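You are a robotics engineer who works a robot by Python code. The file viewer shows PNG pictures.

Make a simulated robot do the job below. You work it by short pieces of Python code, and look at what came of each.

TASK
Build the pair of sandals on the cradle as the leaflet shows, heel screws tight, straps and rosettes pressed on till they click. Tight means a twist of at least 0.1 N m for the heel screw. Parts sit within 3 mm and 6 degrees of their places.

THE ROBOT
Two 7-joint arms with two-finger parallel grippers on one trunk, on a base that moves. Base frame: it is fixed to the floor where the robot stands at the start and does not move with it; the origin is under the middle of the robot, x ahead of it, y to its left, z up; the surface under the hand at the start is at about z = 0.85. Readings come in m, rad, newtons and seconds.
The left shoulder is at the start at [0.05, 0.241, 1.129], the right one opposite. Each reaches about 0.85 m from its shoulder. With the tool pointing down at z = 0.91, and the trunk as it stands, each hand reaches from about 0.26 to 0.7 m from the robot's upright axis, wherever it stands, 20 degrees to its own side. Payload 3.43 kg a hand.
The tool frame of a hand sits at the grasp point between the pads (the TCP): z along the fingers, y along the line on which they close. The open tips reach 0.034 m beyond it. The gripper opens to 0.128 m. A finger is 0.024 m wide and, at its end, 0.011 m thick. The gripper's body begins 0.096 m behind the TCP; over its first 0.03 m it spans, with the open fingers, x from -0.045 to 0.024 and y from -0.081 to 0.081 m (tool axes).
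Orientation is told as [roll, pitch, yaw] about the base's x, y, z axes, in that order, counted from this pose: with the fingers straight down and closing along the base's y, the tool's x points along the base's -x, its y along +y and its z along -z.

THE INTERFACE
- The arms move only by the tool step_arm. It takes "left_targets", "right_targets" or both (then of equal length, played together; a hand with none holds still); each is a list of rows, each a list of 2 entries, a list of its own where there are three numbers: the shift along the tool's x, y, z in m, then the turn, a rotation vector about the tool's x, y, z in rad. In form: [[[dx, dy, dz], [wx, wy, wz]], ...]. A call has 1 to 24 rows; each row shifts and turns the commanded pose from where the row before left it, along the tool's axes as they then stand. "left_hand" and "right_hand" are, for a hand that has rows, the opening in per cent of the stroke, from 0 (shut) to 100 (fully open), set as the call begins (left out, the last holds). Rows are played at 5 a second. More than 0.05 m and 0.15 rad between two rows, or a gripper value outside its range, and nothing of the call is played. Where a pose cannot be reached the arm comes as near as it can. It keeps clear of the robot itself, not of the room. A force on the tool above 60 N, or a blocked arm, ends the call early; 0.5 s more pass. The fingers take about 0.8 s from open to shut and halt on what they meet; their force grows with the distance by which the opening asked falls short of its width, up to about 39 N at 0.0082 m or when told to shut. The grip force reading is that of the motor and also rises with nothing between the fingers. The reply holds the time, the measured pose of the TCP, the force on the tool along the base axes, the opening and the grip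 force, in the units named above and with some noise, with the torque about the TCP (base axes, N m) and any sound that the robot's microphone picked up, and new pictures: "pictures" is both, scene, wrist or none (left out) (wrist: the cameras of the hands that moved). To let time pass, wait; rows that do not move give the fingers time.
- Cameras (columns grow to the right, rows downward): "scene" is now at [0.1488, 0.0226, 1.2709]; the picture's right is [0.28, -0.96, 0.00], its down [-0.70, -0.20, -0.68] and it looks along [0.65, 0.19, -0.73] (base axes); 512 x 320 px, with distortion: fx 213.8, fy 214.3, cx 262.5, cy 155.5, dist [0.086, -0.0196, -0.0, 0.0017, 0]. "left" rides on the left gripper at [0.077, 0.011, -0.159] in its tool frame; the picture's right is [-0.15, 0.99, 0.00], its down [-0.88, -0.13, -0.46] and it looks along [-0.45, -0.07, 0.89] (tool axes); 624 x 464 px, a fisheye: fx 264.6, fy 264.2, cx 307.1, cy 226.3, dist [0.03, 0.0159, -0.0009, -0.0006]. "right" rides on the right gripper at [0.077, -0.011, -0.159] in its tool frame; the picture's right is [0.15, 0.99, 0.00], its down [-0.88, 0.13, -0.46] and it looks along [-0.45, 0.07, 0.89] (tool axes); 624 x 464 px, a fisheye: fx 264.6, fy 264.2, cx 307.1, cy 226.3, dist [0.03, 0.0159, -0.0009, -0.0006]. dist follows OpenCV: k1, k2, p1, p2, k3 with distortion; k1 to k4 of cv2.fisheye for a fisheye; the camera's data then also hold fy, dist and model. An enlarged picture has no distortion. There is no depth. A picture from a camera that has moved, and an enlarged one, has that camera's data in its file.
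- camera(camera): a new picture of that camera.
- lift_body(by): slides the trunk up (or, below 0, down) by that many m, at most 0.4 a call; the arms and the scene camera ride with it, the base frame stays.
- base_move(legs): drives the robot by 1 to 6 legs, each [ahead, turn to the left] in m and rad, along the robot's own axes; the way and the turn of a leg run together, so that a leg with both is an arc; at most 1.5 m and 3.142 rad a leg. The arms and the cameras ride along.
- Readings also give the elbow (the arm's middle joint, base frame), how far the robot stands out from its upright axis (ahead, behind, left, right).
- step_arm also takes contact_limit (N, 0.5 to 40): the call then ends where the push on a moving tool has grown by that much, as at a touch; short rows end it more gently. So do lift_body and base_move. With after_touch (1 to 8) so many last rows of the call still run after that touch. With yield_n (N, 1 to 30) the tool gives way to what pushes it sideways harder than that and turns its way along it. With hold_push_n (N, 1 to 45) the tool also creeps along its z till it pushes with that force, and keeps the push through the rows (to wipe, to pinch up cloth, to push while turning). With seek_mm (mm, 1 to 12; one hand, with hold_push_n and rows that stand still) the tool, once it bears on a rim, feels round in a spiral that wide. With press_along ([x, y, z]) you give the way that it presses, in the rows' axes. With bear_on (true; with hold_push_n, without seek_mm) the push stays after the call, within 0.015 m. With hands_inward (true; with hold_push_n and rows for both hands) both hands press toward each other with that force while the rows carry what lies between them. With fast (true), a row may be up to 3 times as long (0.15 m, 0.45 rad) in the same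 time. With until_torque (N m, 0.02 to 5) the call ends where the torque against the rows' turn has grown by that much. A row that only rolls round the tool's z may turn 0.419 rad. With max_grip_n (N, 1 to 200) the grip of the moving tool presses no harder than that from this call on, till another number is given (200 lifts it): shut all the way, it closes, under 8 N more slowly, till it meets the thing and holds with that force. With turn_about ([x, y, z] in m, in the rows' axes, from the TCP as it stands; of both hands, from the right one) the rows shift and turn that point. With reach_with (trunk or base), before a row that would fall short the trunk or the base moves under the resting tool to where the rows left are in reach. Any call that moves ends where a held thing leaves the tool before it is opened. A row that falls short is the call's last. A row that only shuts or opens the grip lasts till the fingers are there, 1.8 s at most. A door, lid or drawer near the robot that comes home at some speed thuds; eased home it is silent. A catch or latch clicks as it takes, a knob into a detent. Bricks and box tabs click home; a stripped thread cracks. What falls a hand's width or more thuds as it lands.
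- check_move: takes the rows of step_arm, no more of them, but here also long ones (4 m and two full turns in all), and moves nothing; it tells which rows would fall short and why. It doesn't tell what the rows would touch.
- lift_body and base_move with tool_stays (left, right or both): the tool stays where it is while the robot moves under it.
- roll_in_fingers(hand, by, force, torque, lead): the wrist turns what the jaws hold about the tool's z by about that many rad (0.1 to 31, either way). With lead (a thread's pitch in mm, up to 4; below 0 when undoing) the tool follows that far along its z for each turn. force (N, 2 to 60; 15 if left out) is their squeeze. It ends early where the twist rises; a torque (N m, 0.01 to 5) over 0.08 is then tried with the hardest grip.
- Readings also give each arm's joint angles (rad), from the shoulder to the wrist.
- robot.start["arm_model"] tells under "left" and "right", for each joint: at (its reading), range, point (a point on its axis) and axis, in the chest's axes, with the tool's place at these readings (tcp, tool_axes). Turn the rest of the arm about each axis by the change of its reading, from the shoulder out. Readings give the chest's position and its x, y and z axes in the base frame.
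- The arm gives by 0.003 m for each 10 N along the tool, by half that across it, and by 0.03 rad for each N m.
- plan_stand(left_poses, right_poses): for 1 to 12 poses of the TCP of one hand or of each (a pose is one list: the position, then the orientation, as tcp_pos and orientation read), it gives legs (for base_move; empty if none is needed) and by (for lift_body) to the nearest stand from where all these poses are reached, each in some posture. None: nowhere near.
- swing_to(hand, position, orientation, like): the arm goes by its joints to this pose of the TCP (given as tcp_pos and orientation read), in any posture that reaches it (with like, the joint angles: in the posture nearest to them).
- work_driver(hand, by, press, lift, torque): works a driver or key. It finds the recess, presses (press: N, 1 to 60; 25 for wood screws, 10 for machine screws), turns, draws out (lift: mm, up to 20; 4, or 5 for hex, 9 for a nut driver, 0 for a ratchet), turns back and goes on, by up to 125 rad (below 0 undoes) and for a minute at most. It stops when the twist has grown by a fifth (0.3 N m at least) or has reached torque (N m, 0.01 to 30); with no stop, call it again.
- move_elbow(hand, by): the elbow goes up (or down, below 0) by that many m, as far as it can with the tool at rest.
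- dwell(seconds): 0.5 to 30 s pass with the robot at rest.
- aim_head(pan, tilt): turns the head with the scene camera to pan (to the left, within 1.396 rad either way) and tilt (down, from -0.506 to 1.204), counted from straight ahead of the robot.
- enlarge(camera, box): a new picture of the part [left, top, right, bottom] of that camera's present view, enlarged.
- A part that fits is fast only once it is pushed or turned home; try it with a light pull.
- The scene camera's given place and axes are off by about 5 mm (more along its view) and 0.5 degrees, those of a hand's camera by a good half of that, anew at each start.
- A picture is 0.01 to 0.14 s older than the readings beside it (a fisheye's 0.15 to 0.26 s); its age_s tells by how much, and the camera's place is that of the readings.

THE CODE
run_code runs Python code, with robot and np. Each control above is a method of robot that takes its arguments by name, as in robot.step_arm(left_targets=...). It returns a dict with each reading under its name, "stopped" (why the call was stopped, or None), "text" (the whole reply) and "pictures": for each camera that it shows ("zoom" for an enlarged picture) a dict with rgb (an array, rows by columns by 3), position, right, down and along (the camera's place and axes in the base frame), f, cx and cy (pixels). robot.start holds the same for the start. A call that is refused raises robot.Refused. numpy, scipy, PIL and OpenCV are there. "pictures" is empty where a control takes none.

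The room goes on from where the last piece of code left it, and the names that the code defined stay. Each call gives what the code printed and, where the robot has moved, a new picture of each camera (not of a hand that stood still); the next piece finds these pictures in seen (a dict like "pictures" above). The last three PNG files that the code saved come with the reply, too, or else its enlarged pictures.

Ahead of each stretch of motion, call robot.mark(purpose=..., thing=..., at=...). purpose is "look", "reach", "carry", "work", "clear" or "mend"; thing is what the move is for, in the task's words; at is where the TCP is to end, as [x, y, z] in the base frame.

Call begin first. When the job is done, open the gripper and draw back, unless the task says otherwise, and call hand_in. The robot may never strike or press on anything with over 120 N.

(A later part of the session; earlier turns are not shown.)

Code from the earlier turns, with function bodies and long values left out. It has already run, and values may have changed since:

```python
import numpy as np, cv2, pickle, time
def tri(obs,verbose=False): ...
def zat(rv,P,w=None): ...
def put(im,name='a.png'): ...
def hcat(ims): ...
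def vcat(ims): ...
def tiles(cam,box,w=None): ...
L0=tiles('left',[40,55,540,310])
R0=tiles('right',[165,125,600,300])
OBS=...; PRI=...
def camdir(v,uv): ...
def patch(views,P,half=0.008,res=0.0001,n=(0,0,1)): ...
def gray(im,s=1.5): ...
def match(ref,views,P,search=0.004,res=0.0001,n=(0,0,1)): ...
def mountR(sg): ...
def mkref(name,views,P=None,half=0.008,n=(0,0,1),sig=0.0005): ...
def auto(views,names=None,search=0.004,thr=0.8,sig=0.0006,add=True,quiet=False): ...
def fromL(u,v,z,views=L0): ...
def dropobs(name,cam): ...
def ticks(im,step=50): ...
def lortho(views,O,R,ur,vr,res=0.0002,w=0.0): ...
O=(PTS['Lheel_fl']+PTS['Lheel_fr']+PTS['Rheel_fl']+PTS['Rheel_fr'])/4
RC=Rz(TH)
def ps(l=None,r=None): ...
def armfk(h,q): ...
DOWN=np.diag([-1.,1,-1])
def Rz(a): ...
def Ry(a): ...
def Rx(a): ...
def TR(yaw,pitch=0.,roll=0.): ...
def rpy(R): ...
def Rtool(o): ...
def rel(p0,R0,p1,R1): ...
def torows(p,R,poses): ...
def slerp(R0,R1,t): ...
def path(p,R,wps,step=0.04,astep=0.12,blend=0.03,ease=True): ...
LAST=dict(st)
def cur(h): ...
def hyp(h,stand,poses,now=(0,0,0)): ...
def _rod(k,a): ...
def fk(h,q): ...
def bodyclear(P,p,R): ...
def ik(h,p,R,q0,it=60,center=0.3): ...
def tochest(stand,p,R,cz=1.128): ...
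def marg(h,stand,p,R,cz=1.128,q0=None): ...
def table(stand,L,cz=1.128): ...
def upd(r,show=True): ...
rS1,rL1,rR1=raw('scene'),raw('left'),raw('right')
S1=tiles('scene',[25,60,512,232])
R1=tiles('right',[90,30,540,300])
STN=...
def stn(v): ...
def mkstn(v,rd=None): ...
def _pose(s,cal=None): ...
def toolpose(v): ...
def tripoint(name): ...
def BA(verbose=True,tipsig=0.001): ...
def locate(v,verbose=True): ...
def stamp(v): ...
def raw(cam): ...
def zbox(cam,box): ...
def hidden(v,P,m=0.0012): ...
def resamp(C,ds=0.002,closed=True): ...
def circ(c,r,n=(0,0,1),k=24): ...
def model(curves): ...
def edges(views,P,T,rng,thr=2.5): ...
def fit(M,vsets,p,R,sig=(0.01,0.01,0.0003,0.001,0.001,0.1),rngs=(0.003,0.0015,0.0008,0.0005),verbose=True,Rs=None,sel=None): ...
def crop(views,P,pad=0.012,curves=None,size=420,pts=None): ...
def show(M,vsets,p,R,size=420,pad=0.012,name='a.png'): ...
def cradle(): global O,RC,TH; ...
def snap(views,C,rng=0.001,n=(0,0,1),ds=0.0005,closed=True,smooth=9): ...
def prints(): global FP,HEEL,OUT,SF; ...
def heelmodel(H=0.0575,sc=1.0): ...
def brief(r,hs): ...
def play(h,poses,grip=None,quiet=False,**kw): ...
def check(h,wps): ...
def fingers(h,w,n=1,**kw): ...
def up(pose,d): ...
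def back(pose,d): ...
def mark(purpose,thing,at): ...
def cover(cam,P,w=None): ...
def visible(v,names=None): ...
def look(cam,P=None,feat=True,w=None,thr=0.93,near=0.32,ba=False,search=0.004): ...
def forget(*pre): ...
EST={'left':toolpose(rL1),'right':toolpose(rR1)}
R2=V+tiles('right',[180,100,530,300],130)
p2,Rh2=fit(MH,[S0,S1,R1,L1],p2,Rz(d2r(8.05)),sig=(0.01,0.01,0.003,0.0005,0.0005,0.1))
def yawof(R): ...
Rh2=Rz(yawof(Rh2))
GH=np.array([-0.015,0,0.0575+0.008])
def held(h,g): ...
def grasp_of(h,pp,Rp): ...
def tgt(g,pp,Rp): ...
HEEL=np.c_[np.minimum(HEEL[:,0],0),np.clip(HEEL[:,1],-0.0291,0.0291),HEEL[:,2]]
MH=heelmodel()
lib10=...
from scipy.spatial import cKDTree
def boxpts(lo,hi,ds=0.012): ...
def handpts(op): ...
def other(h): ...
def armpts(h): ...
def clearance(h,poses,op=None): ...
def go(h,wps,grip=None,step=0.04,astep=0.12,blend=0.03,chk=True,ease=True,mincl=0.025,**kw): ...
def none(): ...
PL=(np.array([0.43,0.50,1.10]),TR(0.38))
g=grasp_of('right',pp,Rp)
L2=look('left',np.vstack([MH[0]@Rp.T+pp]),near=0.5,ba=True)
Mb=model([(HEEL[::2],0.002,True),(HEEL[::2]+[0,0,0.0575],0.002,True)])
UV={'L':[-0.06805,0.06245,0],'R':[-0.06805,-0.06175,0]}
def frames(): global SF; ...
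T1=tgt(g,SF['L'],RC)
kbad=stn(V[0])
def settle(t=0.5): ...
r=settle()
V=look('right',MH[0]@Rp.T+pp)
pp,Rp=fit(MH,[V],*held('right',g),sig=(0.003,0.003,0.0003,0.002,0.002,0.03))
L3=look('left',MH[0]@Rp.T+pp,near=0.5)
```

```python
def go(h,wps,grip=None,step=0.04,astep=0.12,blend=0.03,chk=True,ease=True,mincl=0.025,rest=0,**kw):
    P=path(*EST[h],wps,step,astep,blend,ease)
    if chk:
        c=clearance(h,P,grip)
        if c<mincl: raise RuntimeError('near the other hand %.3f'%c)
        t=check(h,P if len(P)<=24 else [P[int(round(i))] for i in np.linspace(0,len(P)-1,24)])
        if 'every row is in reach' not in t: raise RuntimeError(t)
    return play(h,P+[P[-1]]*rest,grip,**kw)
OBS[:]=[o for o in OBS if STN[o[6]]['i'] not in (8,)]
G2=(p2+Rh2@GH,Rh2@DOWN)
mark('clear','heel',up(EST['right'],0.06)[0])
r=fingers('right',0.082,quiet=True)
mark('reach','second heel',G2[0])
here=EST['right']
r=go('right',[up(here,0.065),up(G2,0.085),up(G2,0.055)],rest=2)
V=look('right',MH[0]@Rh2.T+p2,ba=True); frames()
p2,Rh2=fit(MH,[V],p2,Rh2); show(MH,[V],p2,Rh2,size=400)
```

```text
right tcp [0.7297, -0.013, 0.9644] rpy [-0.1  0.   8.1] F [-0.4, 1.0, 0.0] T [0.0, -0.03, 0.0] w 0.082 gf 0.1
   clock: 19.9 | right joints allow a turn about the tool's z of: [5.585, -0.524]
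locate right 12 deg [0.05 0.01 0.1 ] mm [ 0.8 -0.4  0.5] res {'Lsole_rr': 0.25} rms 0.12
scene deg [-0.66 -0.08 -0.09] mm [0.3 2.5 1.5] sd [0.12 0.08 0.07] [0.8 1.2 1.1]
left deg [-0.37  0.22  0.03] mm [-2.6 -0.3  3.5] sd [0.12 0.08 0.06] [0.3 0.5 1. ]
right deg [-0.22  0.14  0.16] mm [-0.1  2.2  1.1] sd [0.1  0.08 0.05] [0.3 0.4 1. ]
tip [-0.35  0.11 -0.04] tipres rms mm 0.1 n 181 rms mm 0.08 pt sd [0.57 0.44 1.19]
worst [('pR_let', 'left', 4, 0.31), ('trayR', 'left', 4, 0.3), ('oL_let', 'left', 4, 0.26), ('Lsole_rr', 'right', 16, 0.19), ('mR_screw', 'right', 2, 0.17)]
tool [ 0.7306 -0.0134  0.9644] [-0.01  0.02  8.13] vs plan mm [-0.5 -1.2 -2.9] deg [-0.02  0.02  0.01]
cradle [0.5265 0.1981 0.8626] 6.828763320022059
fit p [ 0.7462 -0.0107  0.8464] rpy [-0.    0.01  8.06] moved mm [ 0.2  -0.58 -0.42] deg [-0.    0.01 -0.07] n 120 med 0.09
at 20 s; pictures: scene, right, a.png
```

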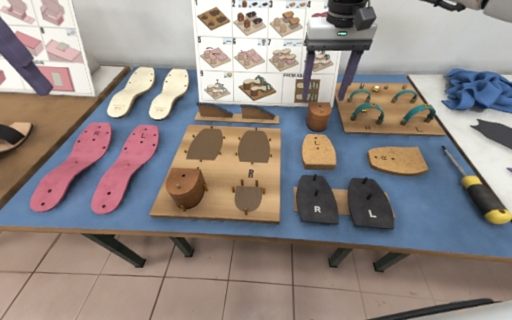

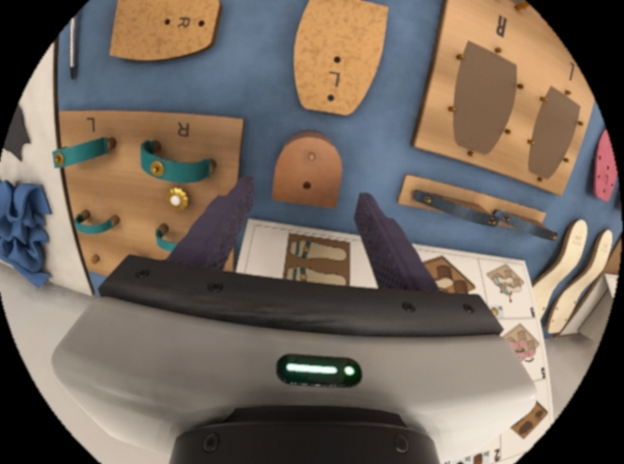

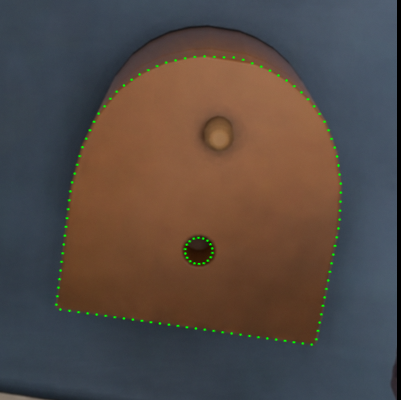

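```python
R3=V+tiles('right',[45,0,600,290],125)
Rh2=Rz(yawof(Rh2)); G2=(p2+Rh2@GH,Rh2@DOWN)
r=go('right',[G2],step=0.025,quiet=True)
r=fingers('right',0.0)
g=(GH,DOWN); T2=tgt(g,SF['R']-[0,0,0.001],RC)
mark('carry','second heel',T2[0])
r=go('right',[up(G2,0.065),up(T2,0.052),up(T2,0.026)],blend=0.03,rest=2)
pp,Rp=held('right',g)
V=look('right',MH[0]@Rp.T+pp,ba=True); frames()
pp,Rp=fit(MH,[V],*held('right',g),sig=(0.003,0.003,0.0003,0.002,0.002,0.03))
g=grasp_of('right',pp,Rp); print(g[0],np.degrees(rpy(g[1])),(pp-SF['R'])@RC*1000)
MC=model([(FP[k],0.003,True) for k in FP])
put(hcat([show(MH,[V],pp,Rp,name=None),show(MC,[V],O,RC,name=None,size=500)]))
```

```text
right tcp [0.7312, -0.0113, 0.9118] rpy [-0.2  0.   8.1] F [0.4, 0.9, 0.1] T [0.01, 0.0, -0.03] w 0.0579 gf 23.1
   clock: 22.5 | right joints allow a turn about the tool's z of: [5.585, -0.524]
right tcp [0.4522, 0.1267, 0.9543] rpy [ 0.1 -0.2  7. ] F [-0.2, -0.3, -0.4] T [0.01, -0.02, -0.02] w 0.0579 gf 22.5
   clock: 25.2 | right joints allow a turn about the tool's z of: [5.061, -1.571]
locate right 4 deg [-0.01  0.04 -0.02] mm [-0.7  0.4 -1. ] res {} rms 0.1
scene deg [-0.66 -0.08 -0.1 ] mm [0.4 2.4 1.5] sd [0.12 0.08 0.07] [0.8 1.2 1.1]
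left deg [-0.38  0.21  0.03] mm [-2.5 -0.3  3.5] sd [0.11 0.08 0.06] [0.3 0.5 1. ]
right deg [-0.23  0.13  0.16] mm [-0.   2.2  1.1] sd [0.1  0.07 0.05] [0.3 0.4 1. ]
tip [-0.35  0.11 -0.04] tipres rms mm 0.1 n 185 rms mm 0.08 pt sd [0.56 0.42 1.19]
worst [('pR_let', 'left', 4, 0.31), ('trayR', 'left', 4, 0.29), ('oL_let', 'left', 4, 0.27), ('mL_screw', 'right', 17, 0.2), ('Lsole_rr', 'right', 16, 0.19)]
tool [0.4514 0.126  0.9534] [ 0.06 -0.23  7.  ] vs plan mm [ 0.  -0.9  0.2] deg [ 0.08 -0.22  0.17]
cradle [0.5266 0.1981 0.8628] 6.832714481731076
fit p [0.4658 0.1278 0.8869] rpy [ 0.04 -0.18  6.93] moved mm [-0.74 -0.02 -1.02] deg [-0.02  0.05 -0.08] n 91 med 0.14
[-0.0143 -0.      0.0665] [ 0.0182 -0.045   0.0771] [-0.6404 -0.7371 24.1047]
at 25 s; pictures: scene, right, a.png
```

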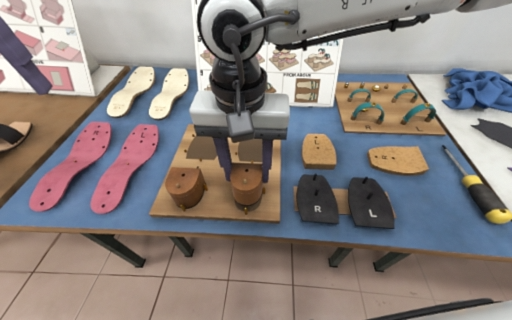

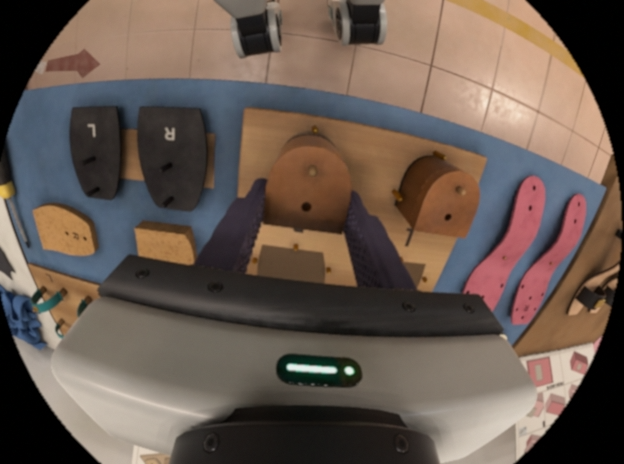

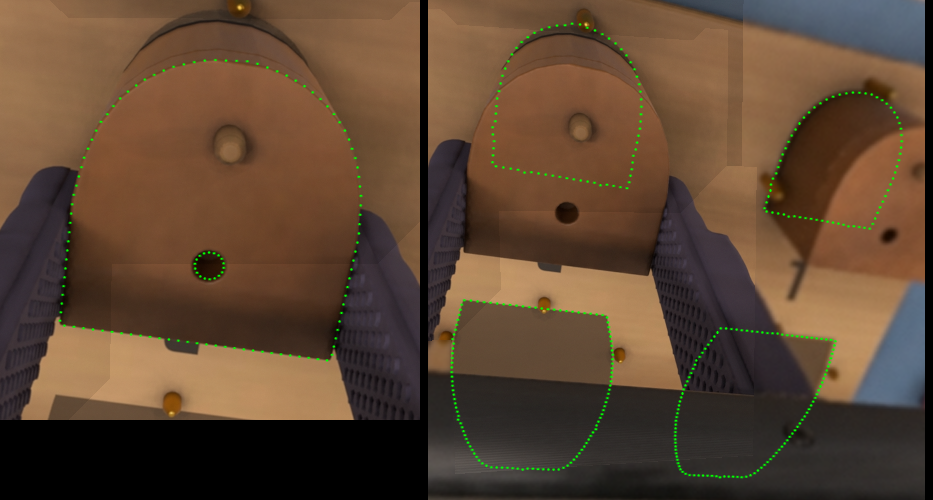

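```python
T2=tgt(g,SF['R']-[0,0,0.001],RC)
r=go('right',[up(T2,0.019),up(T2,-0.002)],step=0.005,blend=0.002,contact_limit=6,ease=False,rest=2)
pp,Rp=held('right',g)
V=look('right',MH[0]@Rp.T+pp)
pp,Rp=fit(MH,[V],*held('right',g),sig=(0.003,0.003,0.0003,0.002,0.002,0.03)); print('in sandal frame',(pp-SF['R'])@RC*1000)
R4=V+tiles('right',[20,90,220,270],110)
# outsoles: frame = sandal frame, origin on the top face
MO={s:model([(OUT[s][::2],0.002,True)]) for s in 'LR'}
PO={}
ims=[]
for s,c in (('L',[0.4495,-0.1246,0.8617]),('R',[0.4388,-0.0194,0.8617])):
    PO[s]=fit(MO[s],[S1,R0,R1,R2,R4,L0],np.array(c)-RC@[0.098,0,0],RC,sig=(0.01,0.01,0.002,0.002,0.002,0.05),rngs=(0.005,0.003,0.0015,0.0008,0.0005))
    ims.append(show(MO[s],[S1,R2,R4],*PO[s],name=None))
put(vcat(ims))
```

```text
right tcp [0.4509, 0.127, 0.9287] rpy [-0.1  0.1  7. ] F [0.4, -1.1, 0.8] T [-0.05, -0.04, -0.01] w 0.0579 gf 22.8
   clock: 27.2 | right joints allow a turn about the tool's z of: [5.061, -1.571] | stopped in row 7 (right hand): the force on the tool changed by as much as was asked; the commanded pose now lies on the row's line, as far along as the tool got
locate right 3 deg [0.01 0.01 0.03] mm [-0.3  0.7  0.1] res {} rms 0.06
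tool [0.4515 0.1276 0.9286] [-0.02  0.07  7.04] vs plan mm [ 0.6  0.6 -0.1] deg [ 0.09  0.03 -0.  ]
fit p [0.4657 0.1294 0.8617] rpy [-0.05  0.15  6.96] moved mm [ 0.13  0.09 -0.31] deg [-0.01  0.03 -0.  ] n 91 med 0.07
in sandal frame [-0.5423  0.8696 -1.0449]
fit p [ 0.3556 -0.1346  0.8612] rpy [0.39 0.06 6.56] moved mm [ 3.61  1.28 -0.5 ] deg [ 0.39  0.06 -0.27] n 992 med 0.18
fit p [ 0.3445 -0.03    0.8612] rpy [0.34 0.09 6.88] moved mm [ 3.13  0.67 -0.51] deg [0.34 0.09 0.04] n 1022 med 0.15
at 27 s; pictures: scene, right, a.png
```

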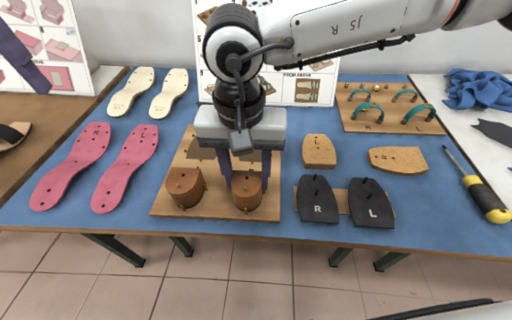

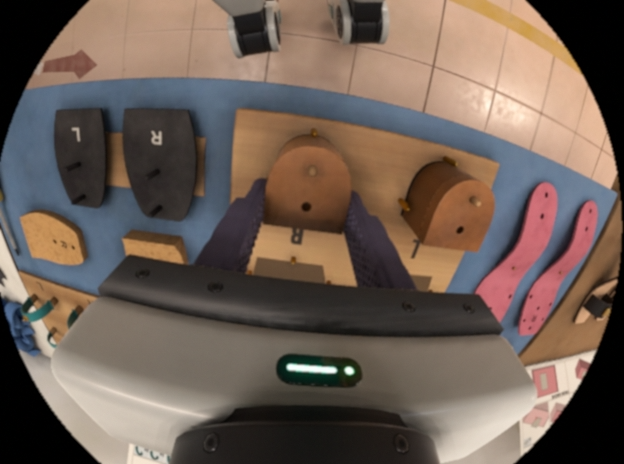

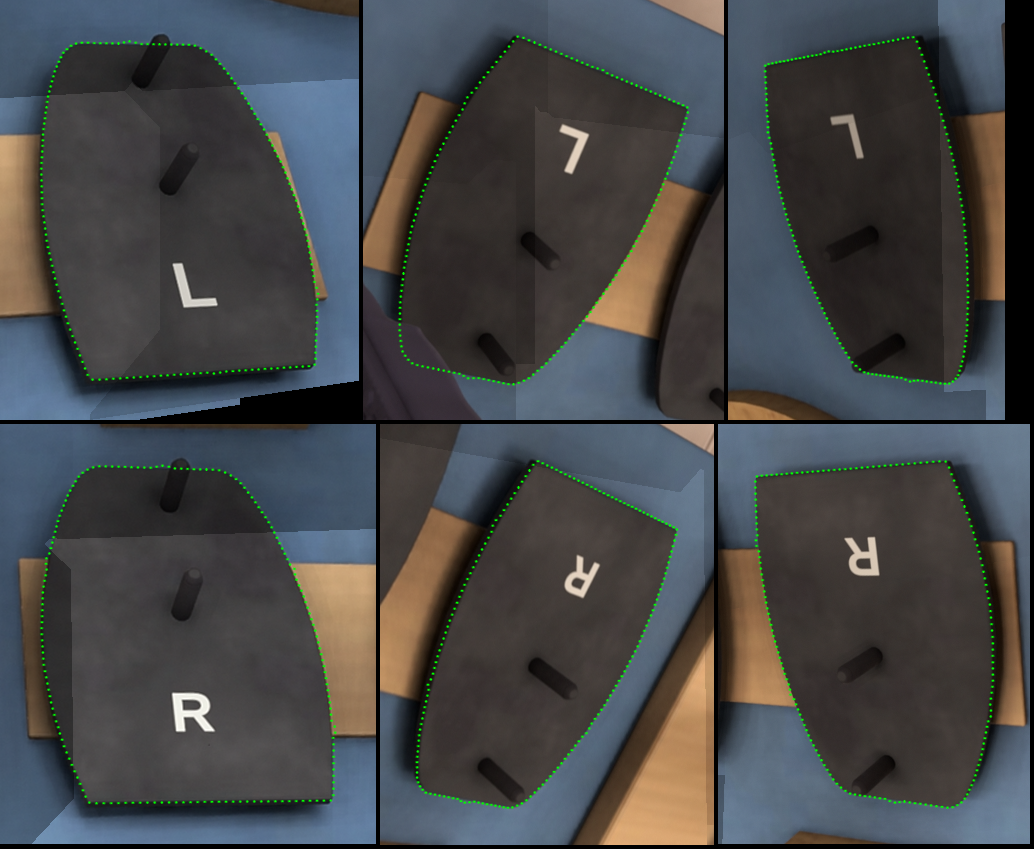

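```python
def vplane(views,P0,e1,ur,zr,res=0.0001):
    """picture on the vertical plane through P0 along e1; up = z"""
    e1=np.asarray(e1,float); R=np.stack([[0,0,1.],-e1,np.cross([0,0,1.],-e1)],1)
    return lortho(views,np.asarray(P0,float),R,zr,(-ur[1],-ur[0]),res)
pR,RR_=PO['R']; RR_=Rz(yawof(RR_))
sv=[zat(rS1,pR+RR_@[0.09,0.0,0],85)]+S1
o=vplane(S1,pR+RR_@[0.068,0,0],-RC[:,1],(-0.045,0.045),(-0.012,0.006),0.0001); a=o.drawn(0.002)
o=vplane(L0,pR+RR_@[0.068,0,0],RC[:,0],(0.0,0.12),(-0.012,0.025),0.00015); b=o.drawn(0.005)
o=vplane(R4,pR+RR_@[0.068,0,0],RC[:,0],(0.0,0.12),(-0.012,0.025),0.00015); c=o.drawn(0.005)
o=vplane(R2,pR+RR_@[0.068,0,0],RC[:,0],(0.0,0.12),(-0.012,0.025),0.00015); d=o.drawn(0.005)
put(vcat([a,b,c,d]))
# strip's top corners
cs=[crop(vs,[pR+RR_@[0.095,0.048,-0.003],pR+RR_@[0.145,0.048,-0.003]],0.012,size=400) for vs in (S1,R0,R4)]
put(hcat([ticks(c.img) for c in cs]),'b.png')
```

```text
at 27 s; pictures: a.png, b.png
```

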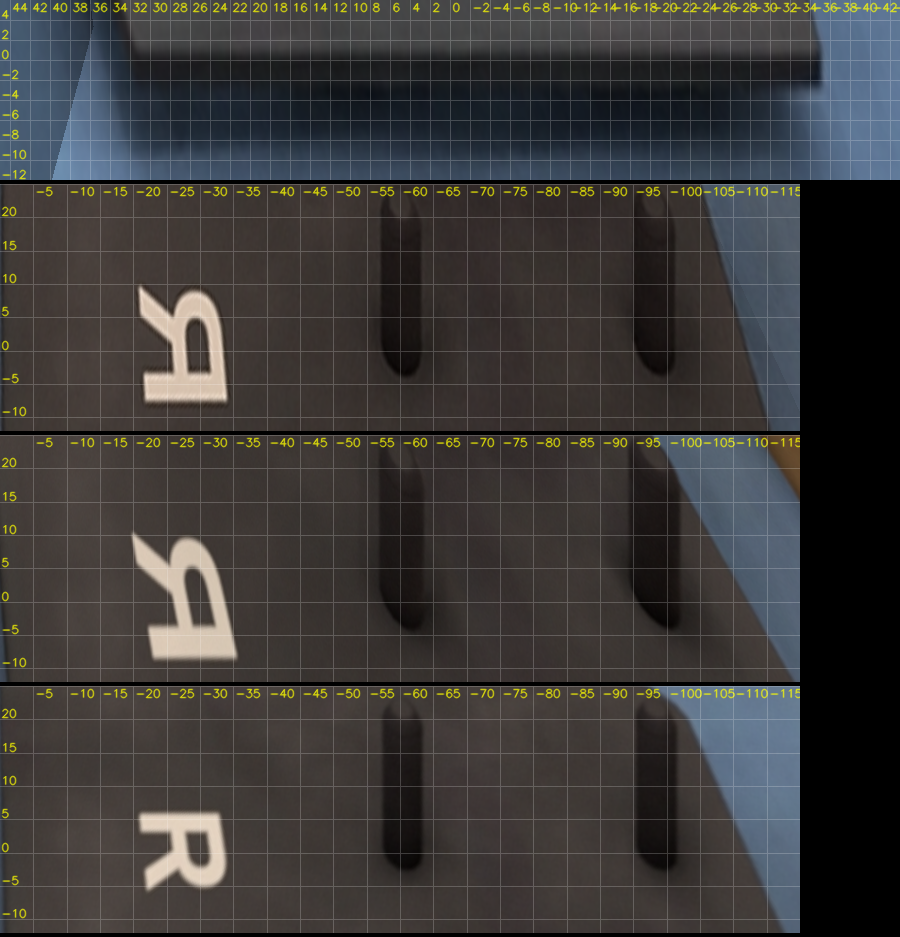

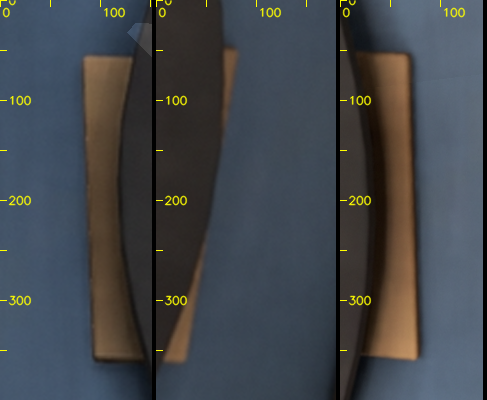

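```python
print(tri([(cs[0],(83,57)),(cs[2],(78,358)),(cs[1],(30,362))]),tri([(cs[0],(93,358)),(cs[2],(69,54)),(cs[1],(81,50))]))
c=crop(S1,[PO['R'][0]+RC@[0.06,0.05,-0.01],PO['L'][0]+RC@[0.16,-0.05,0]],0.01,size=900)
c2=crop(L0,[PO['R'][0]+RC@[0.06,0.05,-0.01],PO['L'][0]+RC@[0.18,-0.05,0]],0.01,size=600)
put(hcat([c.img,np.clip(c2.img*1.4,0,255).astype(np.uint8)]))
```

```text
(array([0.492 , 0.0329, 0.8491]), array([0.14, 0.13, 0.2 ])) (array([0.4331, 0.0258, 0.8482]), array([0.03, 0.08, 0.06]))
at 27 s; pictures: a.png
```

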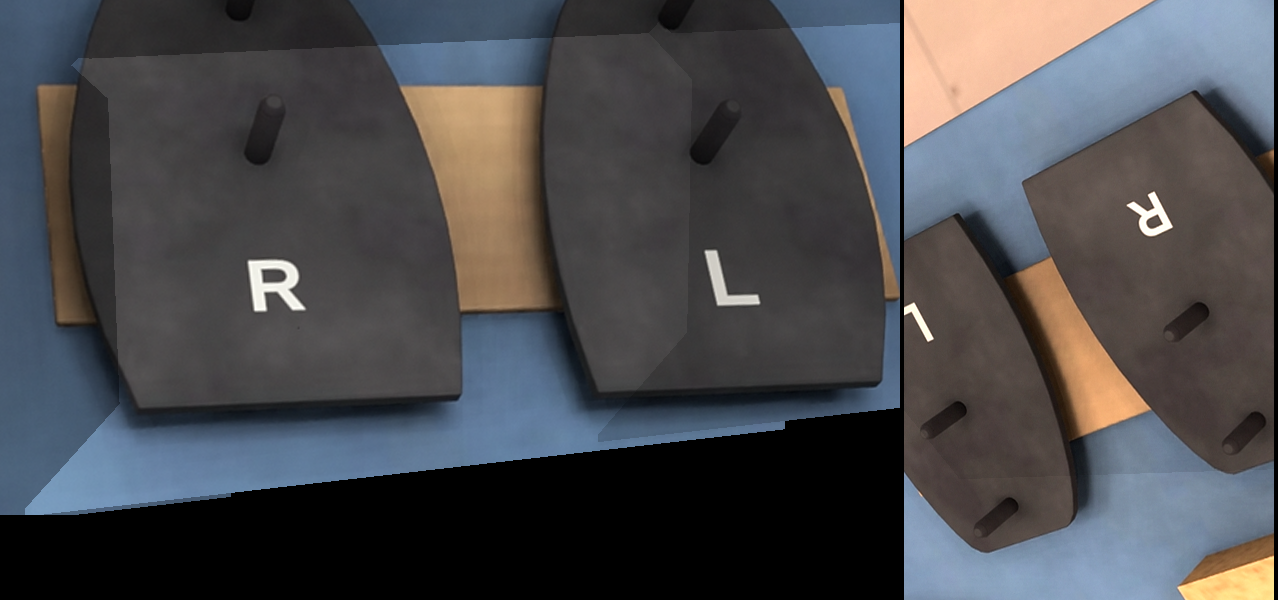

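```python
OT=0.003
for s in 'LR': PO[s]=(np.r_[PO[s][0][:2],0.8614],Rz(yawof(PO[s][1])))
GO_=np.array([0.117,-0.0003,-OT-0.001+0.034])
def pins(z0=0.0,H=0.0225): return [(circ([u,0,z0+H],0.0017),0.001,True) for u in (0.128,0.166)]
MO={s:model([(OUT[s][::2],0.002,True)]) for s in 'LR'}
s='L'; G=tgt((GO_,DOWN),*PO[s])
here=EST['right']
mark('clear','second heel',up(here,0.05)[0])
r=fingers('right',0.094,quiet=True)
mark('reach','left outsole',G[0])
r=go('right',[up(here,0.055),up(G,0.075),up(G,0.035)],rest=2)
V=look('right',MO[s][0]@PO[s][1].T+PO[s][0])
po=fit(MO[s],[V],*PO[s],sig=(0.003,0.003,0.0005,0.002,0.002,0.03)); show(MO[s],[V],*po,size=450)
```

```text
right tcp [0.4719, -0.1214, 0.9276] rpy [-0.2  0.2  6.6] F [0.0, 0.6, -0.5] T [0.0, 0.01, 0.02] w 0.0939 gf 0.0
   clock: 30.4 | right joints allow a turn about the tool's z of: [4.712, -1.222]
locate right 3 deg [ 0.   -0.01  0.03] mm [ 0.1 -0.1 -0. ] res {} rms 0.09
tool [ 0.473  -0.1218  0.9271] [-0.15  0.12  6.56] vs plan mm [ 1.1 -0.3  0.7] deg [-0.16  0.1   0.  ]
fit p [ 0.3556 -0.1346  0.8607] rpy [-0.03 -0.06  6.65] moved mm [-0.05 -0.03 -0.75] deg [-0.03 -0.06  0.09] n 170 med 0.04
at 30 s; pictures: scene, right, a.png
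```

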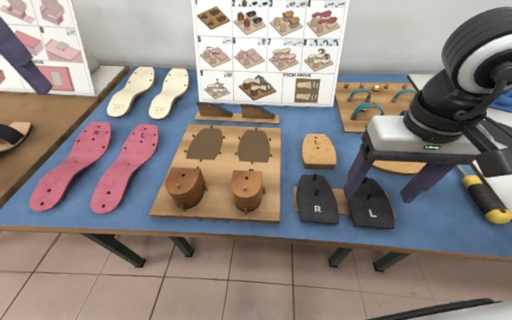

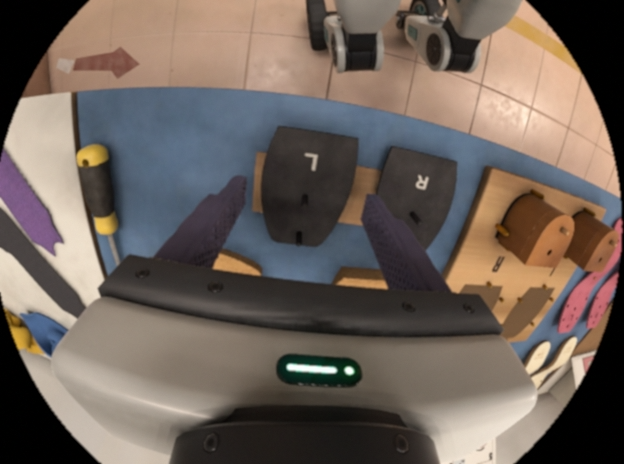

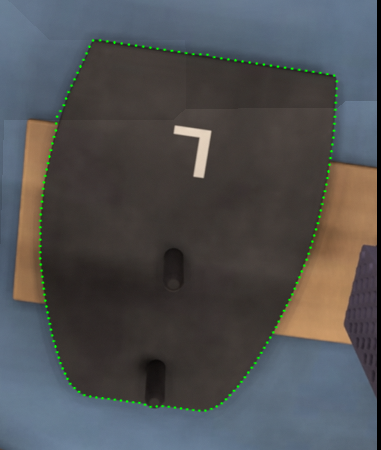

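```python
PO[s]=(np.r_[po[0][:2],0.861],Rz(yawof(po[1]))); g=(GO_,DOWN); G=tgt(g,*PO[s])
r=go('right',[G],step=0.02,quiet=True)
r=fingers('right',0.0)
forget('oL_')
T=tgt(g,SF[s]+[0,0,OT],RC)
mark('carry','left outsole',T[0])
via=(np.array([0.575,0.0,T[0][2]+0.045]),T[1])
r=go('right',[up(G,0.045),via,up(T,0.045),up(T,0.016)],blend=0.04,rest=2)
pp,Rp=held('right',g)
V=look('right',MO[s][0]@Rp.T+pp)
pp,Rp=fit(MO[s],[V],*held('right',g),sig=(0.003,0.003,0.001,0.02,0.02,0.03))
g=grasp_of('right',pp,Rp); print(g[0],np.degrees(rpy(g[1])),(pp-SF[s])@RC*1000)
L4=look('left',MO[s][0]@Rp.T+pp,near=0.5)
put(hcat([show(MO[s],[V],pp,Rp,name=None),show(MO[s],[L4],pp,Rp,name=None),show(MC,[V],O,RC,name=None,size=500)]))
```

```text
right tcp [0.4706, -0.1214, 0.8918] rpy [-0.2  0.1  6.6] F [0.1, 0.8, -0.1] T [-0.01, 0.02, 0.0] w 0.081 gf 22.5
   clock: 32.5 | right joints allow a turn about the tool's z of: [4.712, -1.222]
right tcp [0.5664, 0.2652, 0.9115] rpy [ 0.1 -0.1  7. ] F [-0.4, 0.3, -1.3] T [-0.01, 0.03, 0.03] w 0.081 gf 22.3
   clock: 35.8 | right joints allow a turn about the tool's z of: [5.061, -1.047]
locate right 9 deg [-0.04 -0.01  0.01] mm [-0.   0.7  0.8] res {'Lsole_rr': 1.49} rms 0.51
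tool [0.5671 0.266  0.9123] [ 0.08 -0.1   6.95] vs plan mm [-0.7  0.4  0.5] deg [ 0.09 -0.08  0.12]
fit p [0.4519 0.2516 0.8805] rpy [-0.42 -0.51  7.28] moved mm [ 0.83 -0.69 -1.63] deg [-0.5  -0.42  0.33] n 143 med 0.03
[ 0.1164 -0.0005  0.0308] [ 0.4979  0.4181 -0.3268] [ 0.2282 -0.4205 17.6918]
locate left 10 deg [-0.    0.02  0.01] mm [-0.2 -0.6 -0.3] res {} rms 0.09
tool [0.4298 0.4988 1.1017] [-0.04 -0.02 21.74] vs plan mm [-0.1  0.1  0.1] deg [-0.    0.03 -0.02]
at 36 s; pictures: scene, right, a.png
```

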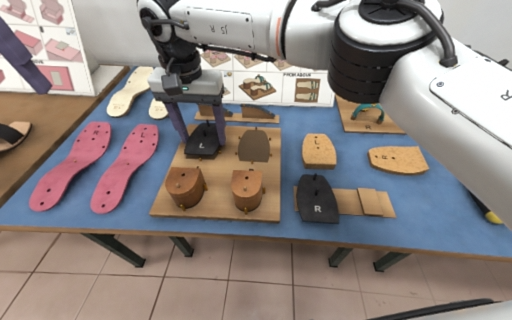

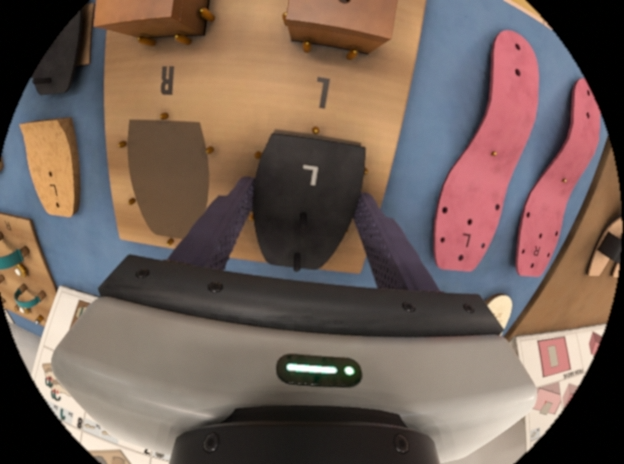

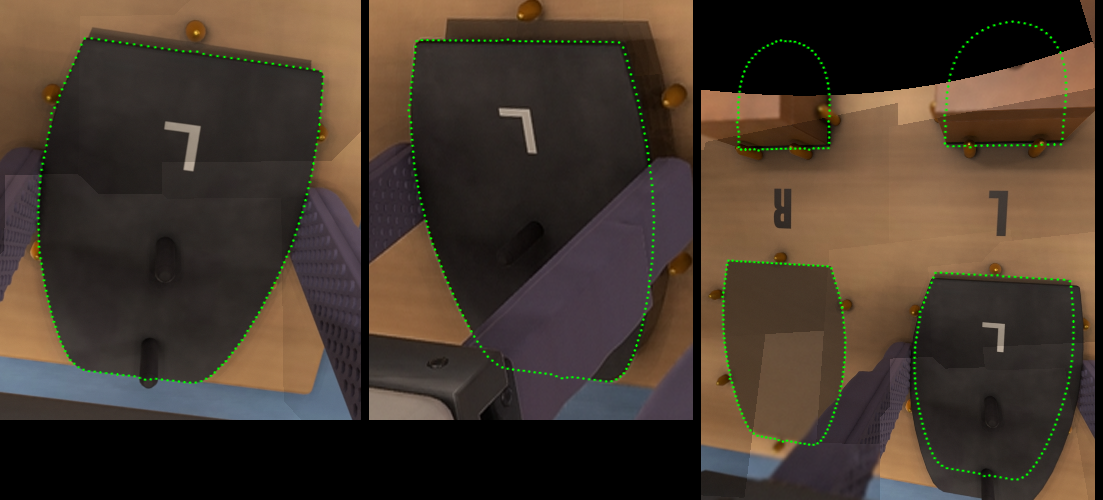

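```python
forget('Lsole_')
pp,Rp=fit(MO[s],[V,L4],pp,Rp,sig=(0.003,0.003,0.001,0.01,0.01,0.03))
g=grasp_of('right',pp,Rp); print(g[0],np.degrees(rpy(g[1])),(pp+Rp@[0.12,0,0]-SF[s])@RC*1000)
def level(g,c):
    """same grasp, but with the tool's tilt in the part frame taken as nil about the part point c"""
    R=TR(rpy(g[1])[2]); return (np.asarray(c)+R@g[1].T@(g[0]-c),R)
g=level(g,np.array([0.117,0,0]))
T=tgt(g,SF[s]+[0,0,OT],RC)
r=go('right',[up(T,0.010),up(T,-0.002)],step=0.004,blend=0.002,contact_limit=5,ease=False,rest=2)
pp,Rp=held('right',g)
V=look('right',MO[s][0]@Rp.T+pp); L4=look('left',MO[s][0]@Rp.T+pp,near=0.5)
pp,Rp=fit(MO[s],[V,L4],*held('right',g),sig=(0.003,0.003,0.001,0.01,0.01,0.03)); print('mid in sandal frame',(pp+Rp@[0.12,0,0]-SF[s])@RC*1000)
put(hcat([show(MO[s],[V],pp,Rp,name=None),show(MO[s],[L4],pp,Rp,name=None)]))
```

```text
fit p [0.4518 0.2513 0.881 ] rpy [ 0.43 -0.39  7.31] moved mm [-0.08 -0.29  0.54] deg [0.85 0.12 0.02] n 220 med 0.09
[0.1164 0.0001 0.0305] [-0.3496  0.2937 -0.354 ] [120.1339   0.2874  19.0511]
right tcp [0.5661, 0.2656, 0.9009] rpy [0.1 0.  6.5] F [-0.3, 0.2, 1.4] T [-0.03, -0.02, -0.03] w 0.081 gf 22.9
   clock: 37.5 | right joints allow a turn about the tool's z of: [5.061, -1.047] | stopped in row 6 (right hand): the force on the tool changed by as much as was asked; the commanded pose now lies on the row's line, as far along as the tool got
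locate right 7 deg [ 0.   -0.01  0.02] mm [-0.4  0.9 -0.4] res {'pL_h1': 0.29} rms 0.16
tool [0.5666 0.2658 0.9   ] [0.14 0.02 6.45] vs plan mm [ 0.5  0.2 -0.9] deg [ 0.02  0.02 -0.02]
locate left 8 deg [0.03 0.02 0.  ] mm [-0.1  0.3 -0.7] res {} rms 0.06
tool [0.4294 0.4988 1.1016] [-0.02 -0.04 21.79] vs plan mm [-0.4  0.  -0.1] deg [ 0.03 -0.01  0.05]
fit p [0.4509 0.252  0.8688] rpy [ 0.39 -0.45  6.87] moved mm [-0.24 -0.11 -0.8 ] deg [ 0.25 -0.47  0.07] n 222 med 0.09
mid in sandal frame [119.3418   0.2032   6.9008]
at 37 s; pictures: scene, right, a.png
```

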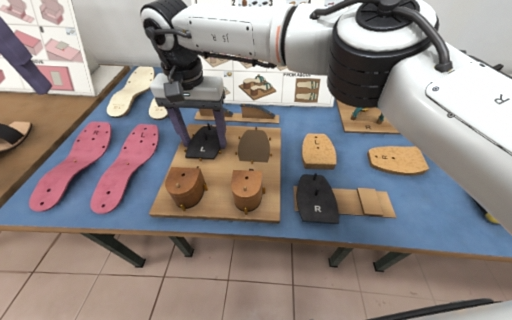

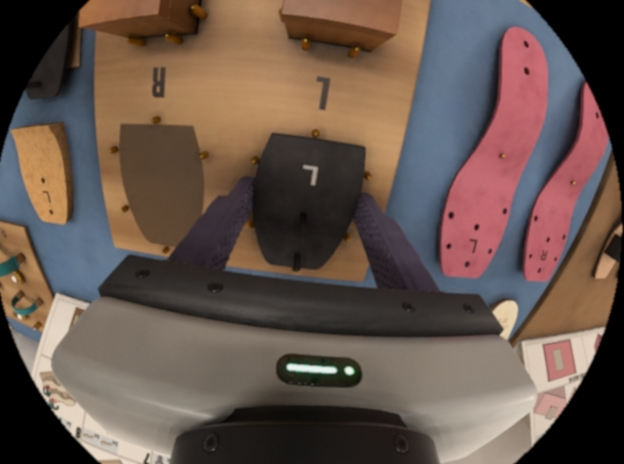

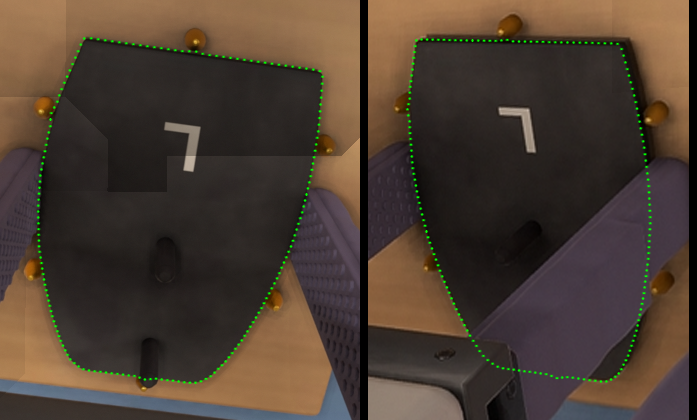

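```python
p,R=EST['right']; op=LAST['right_grip_width']
ims=[]
for sy in (-1,1):
    C=np.array([[0.012,sy*op/2,0.034],[-0.012,sy*op/2,0.034],[0.012,sy*(op/2+0.011),0.034],[-0.012,sy*(op/2+0.011),0.034],[0.012,sy*op/2,0.02]])@R.T+p
    ims.append(crop([zat(V[0],C[0],80)],C,0.012,pts=C,size=400).img)
    if sy==1: ims.append(crop([zat(L4[0],C[2],60)],C,0.015,pts=C,size=400).img)
rs=raw('scene'); Sx=look('scene',[SF['L']+RC@[0.12,0,0]])
c=crop(Sx,SF['L']+np.array([[0.06,0.055,0],[0.18,-0.055,0.0]])@RC.T,0.01,size=800,pts=np.array([[0.012,sy*op/2,0.034] for sy in (-1,1)])@R.T+p)
put(vcat([hcat(ims),c.img]))
```

```text
locate scene 15 deg [ 0.01 -0.   -0.  ] mm [ 0.  0. -0.] res {} rms 0.03
at 37 s; pictures: a.png
```

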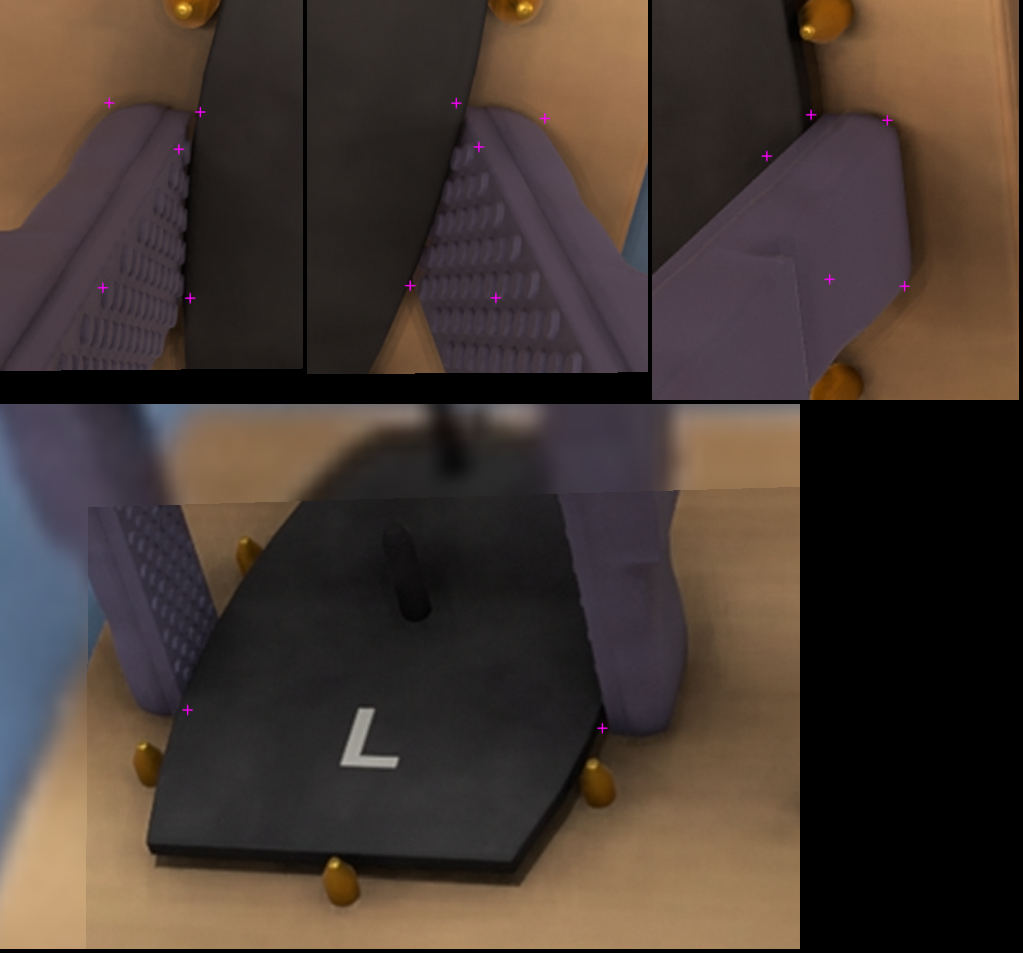

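```python
g=grasp_of('right',pp,Rp); g=level(g,np.array([0.117,0,0]))
T=tgt(g,SF[s]+[0,0,OT],RC); print(T[0],EST['right'][0])
r=go('right',[up(T,0.003),up(T,-0.001)],step=0.002,blend=0.001,contact_limit=8,ease=False,rest=2)
pp,Rp=held('right',g)
V=look('right',MO[s][0]@Rp.T+pp); L4=look('left',MO[s][0]@Rp.T+pp,near=0.5); Sx=cover('scene',MO[s][0]@Rp.T+pp)
pp,Rp=fit(MO[s],[V,L4,Sx],*held('right',g),sig=(0.003,0.003,0.001,0.01,0.01,0.03)); print('mid in sandal frame',(pp+Rp@[0.12,0,0]-SF[s])@RC*1000)
put(crop(Sx,SF['L']+np.array([[0.06,0.055,0],[0.18,-0.055,0.0]])@RC.T,0.01,size=700).img)
```

```text
[0.5673 0.2658 0.8961] [0.5666 0.2658 0.9   ]
right tcp [0.5668, 0.2662, 0.8992] rpy [0.1 0.1 6.5] F [-1.7, -1.1, 0.8] T [0.02, 0.0, -0.02] w 0.081 gf 22.6
   clock: 38.8 | right joints allow a turn about the tool's z of: [5.061, -1.047] | stopped in row 4 (right hand): the force on the tool changed by as much as was asked; the commanded pose now lies on the row's line, as far along as the tool got
locate right 7 deg [-0.04 -0.02  0.02] mm [-0.  -0.1  0.4] res {'pL_h1': 0.29} rms 0.14
tool [0.5673 0.2659 0.8999] [-0.    0.07  6.44] vs plan mm [ 0.5 -0.3  0.7] deg [-0.05 -0.05 -0.03]
locate left 8 deg [ 0.03  0.03 -0.  ] mm [-0.1  0.3 -0.7] res {} rms 0.06
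tool [0.4293 0.4987 1.1018] [-0.01 -0.04 21.78] vs plan mm [-0.2 -0.2  0.2] deg [ 0.    0.   -0.01]
fit p [0.4523 0.2521 0.8699] rpy [-0.56  0.32  6.93] moved mm [ 0.72 -0.04  0.26] deg [-0.56  0.24  0.07] n 322 med 0.1
mid in sandal frame [120.7419   0.2845   6.4832]
at 39 s; pictures: scene, a.png
```

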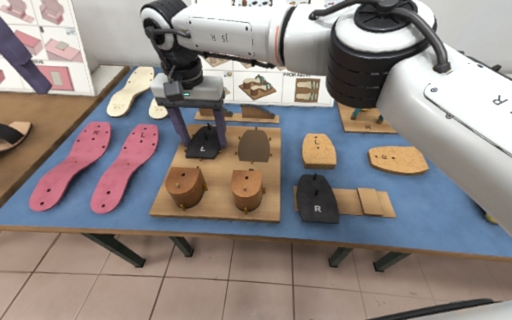

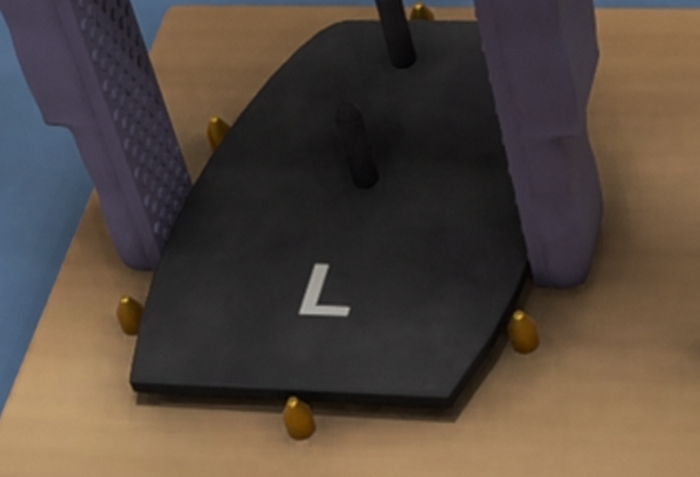

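```python
p,R=EST['right']; q=p+RC@[-0.0006,-0.0002,-0.003]
r=play('right',[(p+RC@[-0.0006,-0.0002,-0.001],R),(q,R),(q,R),(q,R),(q,R)])
F=np.array(r['right_wrist_force']); Tq=np.array(r['right_ft_torque']); print(RC.T@F,RC.T@Tq)
V=look('right',MO[s][0]@Rp.T+pp); L4=look('left',MO[s][0]@Rp.T+pp,near=0.5); Sx=cover('scene',MO[s][0]@Rp.T+pp)
pp,Rp=fit(MO[s],[V,L4,Sx],*held('right',g),sig=(0.003,0.003,0.001,0.01,0.01,0.03)); print('mid in sandal frame',(pp+Rp@[0.12,0,0]-SF[s])@RC*1000)
put(crop(Sx,SF['L']+np.array([[0.06,0.055,0],[0.18,-0.055,0.0]])@RC.T,0.01,size=700).img)
```

```text
right tcp [0.5665, 0.2662, 0.8992] rpy [ 0.1 -0.1  6.4] F [1.1, 0.5, 5.9] T [-0.01, 0.03, 0.0] w 0.081 gf 22.1
   clock: 39.9 | right joints allow a turn about the tool's z of: [5.061, -1.047]
[1.1517 0.3656 5.9   ] [-0.0064  0.031   0.    ]
locate right 7 deg [-0.01 -0.01  0.02] mm [-0.1  0.4  0.2] res {'pL_h1': 0.3} rms 0.12
tool [0.5671 0.2659 0.8997] [ 0.02 -0.11  6.41] vs plan mm [0.3 0.2 2.9] deg [ 0.04 -0.18 -0.04]
locate left 8 deg [0.04 0.02 0.  ] mm [-0.1  0.3 -0.5] res {} rms 0.07
tool [0.4292 0.4985 1.1019] [-0.01 -0.06 21.78] vs plan mm [-0.1 -0.2  0.2] deg [ 0.02 -0.01  0.  ]
fit p [0.4519 0.2524 0.8695] rpy [-0.54  0.11  6.78] moved mm [0.5  0.19 0.33] deg [-0.55  0.22 -0.04] n 323 med 0.1
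mid in sandal frame [120.3716   0.2863   6.5003]
at 40 s; pictures: scene, a.png
```

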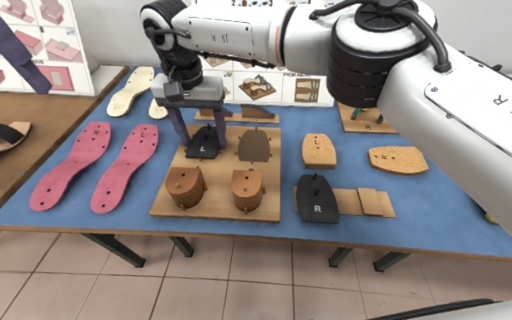

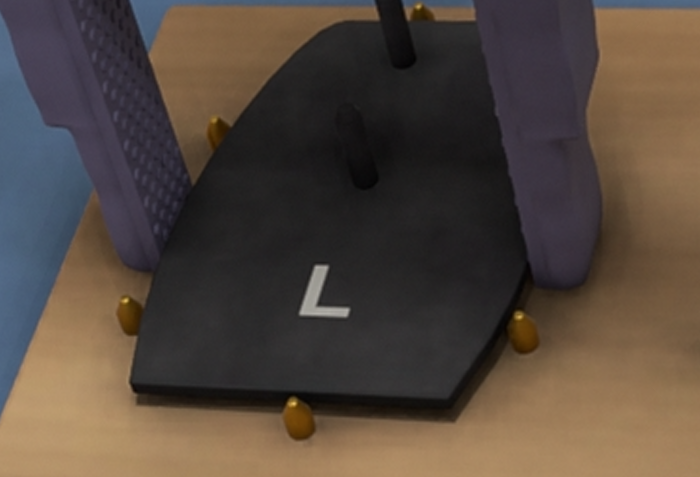

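```python
OBS[:]=[o for o in OBS if not(o[0].startswith('Lsole') and STN[o[6]]['i']>18)]
src=open('lib7.py').read().replace('0.0005,0.0003,0.0005,np.concatenate','0.001,0.0003,0.004,np.concatenate'); open('lib7.py','w').write(src)
_s=src[src.index('def BA('):src.index('def locate(')]; exec(_s)
PRI['cL_let']=(2,0.8657,0.0002); PRI['cR_let']=(2,0.8657,0.0002)
BA(); frames(); print(toolpose(V[0])[0])
mark('clear','left outsole',up(EST['right'],0.04)[0])
here=(EST['right'][0],EST['right'][1])
r=fingers('right',0.094)
Sx=cover('scene',MO[s][0]@Rp.T+pp); L4=look('left',MO[s][0]@Rp.T+pp,near=0.5); V=look('right',MO[s][0]@Rp.T+pp)
o=prints(); HEEL=np.c_[np.minimum(HEEL[:,0],0),np.clip(HEEL[:,1],-0.0291,0.0291),HEEL[:,2]]; MH=heelmodel(); MO={s:model([(OUT[s][::2],0.002,True)]) for s in 'LR'}; MC=model([(FP[k],0.003,True) for k in FP]); frames()
s='L'
pp,Rp=fit(MO[s],[V,L4,Sx],SF[s]+[0,0,OT],RC,sig=(0.003,0.003,0.003,0.01,0.01,0.03)); print('mid in sandal frame',(pp+Rp@[0.12,0,0]-SF[s])@RC*1000)
put(crop(Sx,SF['L']+np.array([[0.06,0.055,0],[0.18,-0.055,0.0]])@RC.T,0.01,size=700).img)
```

```text
scene deg [-0.65 -0.08 -0.09] mm [ 0.5  0.5 -0.5] sd [0.11 0.07 0.06] [0.7 1.  0.6]
left deg [-0.37  0.23  0.05] mm [-2.6  1.   1.1] sd [0.09 0.06 0.05] [0.3 0.5 0.5]
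right deg [-0.24  0.11  0.15] mm [ 0.1  3.4 -1.5] sd [0.09 0.06 0.05] [0.3 0.5 0.4]
tip [-0.36  0.12 -2.79] tipres rms mm 0.1 n 267 rms mm 0.08 pt sd [0.49 0.35 0.52]
worst [('pR_let', 'left', 4, 0.32), ('trayR', 'left', 4, 0.31), ('pL_h1', 'right', 29, 0.26), ('pL_h1', 'right', 23, 0.26), ('oL_let', 'left', 4, 0.26)]
cradle [0.5266 0.1979 0.8657] 6.796999834758368
[0.5672 0.2657 0.8997]
right tcp [0.5667, 0.2661, 0.8992] rpy [0.1 0.  6.5] F [-0.1, 0.5, -0.1] T [-0.02, 0.01, 0.03] w 0.0941 gf 0.0
   clock: 41.3 | right joints allow a turn about the tool's z of: [5.061, -1.047]
locate left 8 deg [ 0.02  0.01 -0.01] mm [-0.1  0.4 -0.2] res {} rms 0.04
tool [0.4296 0.4986 1.1022] [-0.03 -0.05 21.77] vs plan mm [0.4 0.1 0.3] deg [-0.03  0.   -0.01]
locate right 7 deg [-0.   -0.01 -0.  ] mm [0.1 0.1 0.1] res {} rms 0.07
tool [0.5674 0.2655 0.8997] [ 0.02 -0.    6.43] vs plan mm [ 0.3 -0.4 -0.1] deg [-0.01  0.11  0.03]
cradle [0.5266 0.1979 0.8657] 6.796999834758368
u0 -0.06800705554306886 0.06251162752003296 -0.061688245974537724 heel [-0.0607 -0.0301  0.    ] [0.0007 0.0293 0.    ] out [ 0.0677 -0.0415  0.    ] [0.1813 0.0409 0.    ] [ 0.0678 -0.0416  0.    ] [0.1812 0.041  0.    ] {'L': array([0.4517, 0.2519, 0.8657]), 'R': array([0.4664, 0.1286, 0.8657])}
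cradle [0.5266 0.1979 0.8657] 6.796999834758368
fit p [0.4512 0.2523 0.8664] rpy [-0.98 -1.1   6.71] moved mm [-0.37  0.5  -2.3 ] deg [-0.98 -1.1  -0.09] n 372 med 0.13
mid in sandal frame [119.6082   0.3287   2.997 ]
at 41 s; pictures: scene, right, a.png
```

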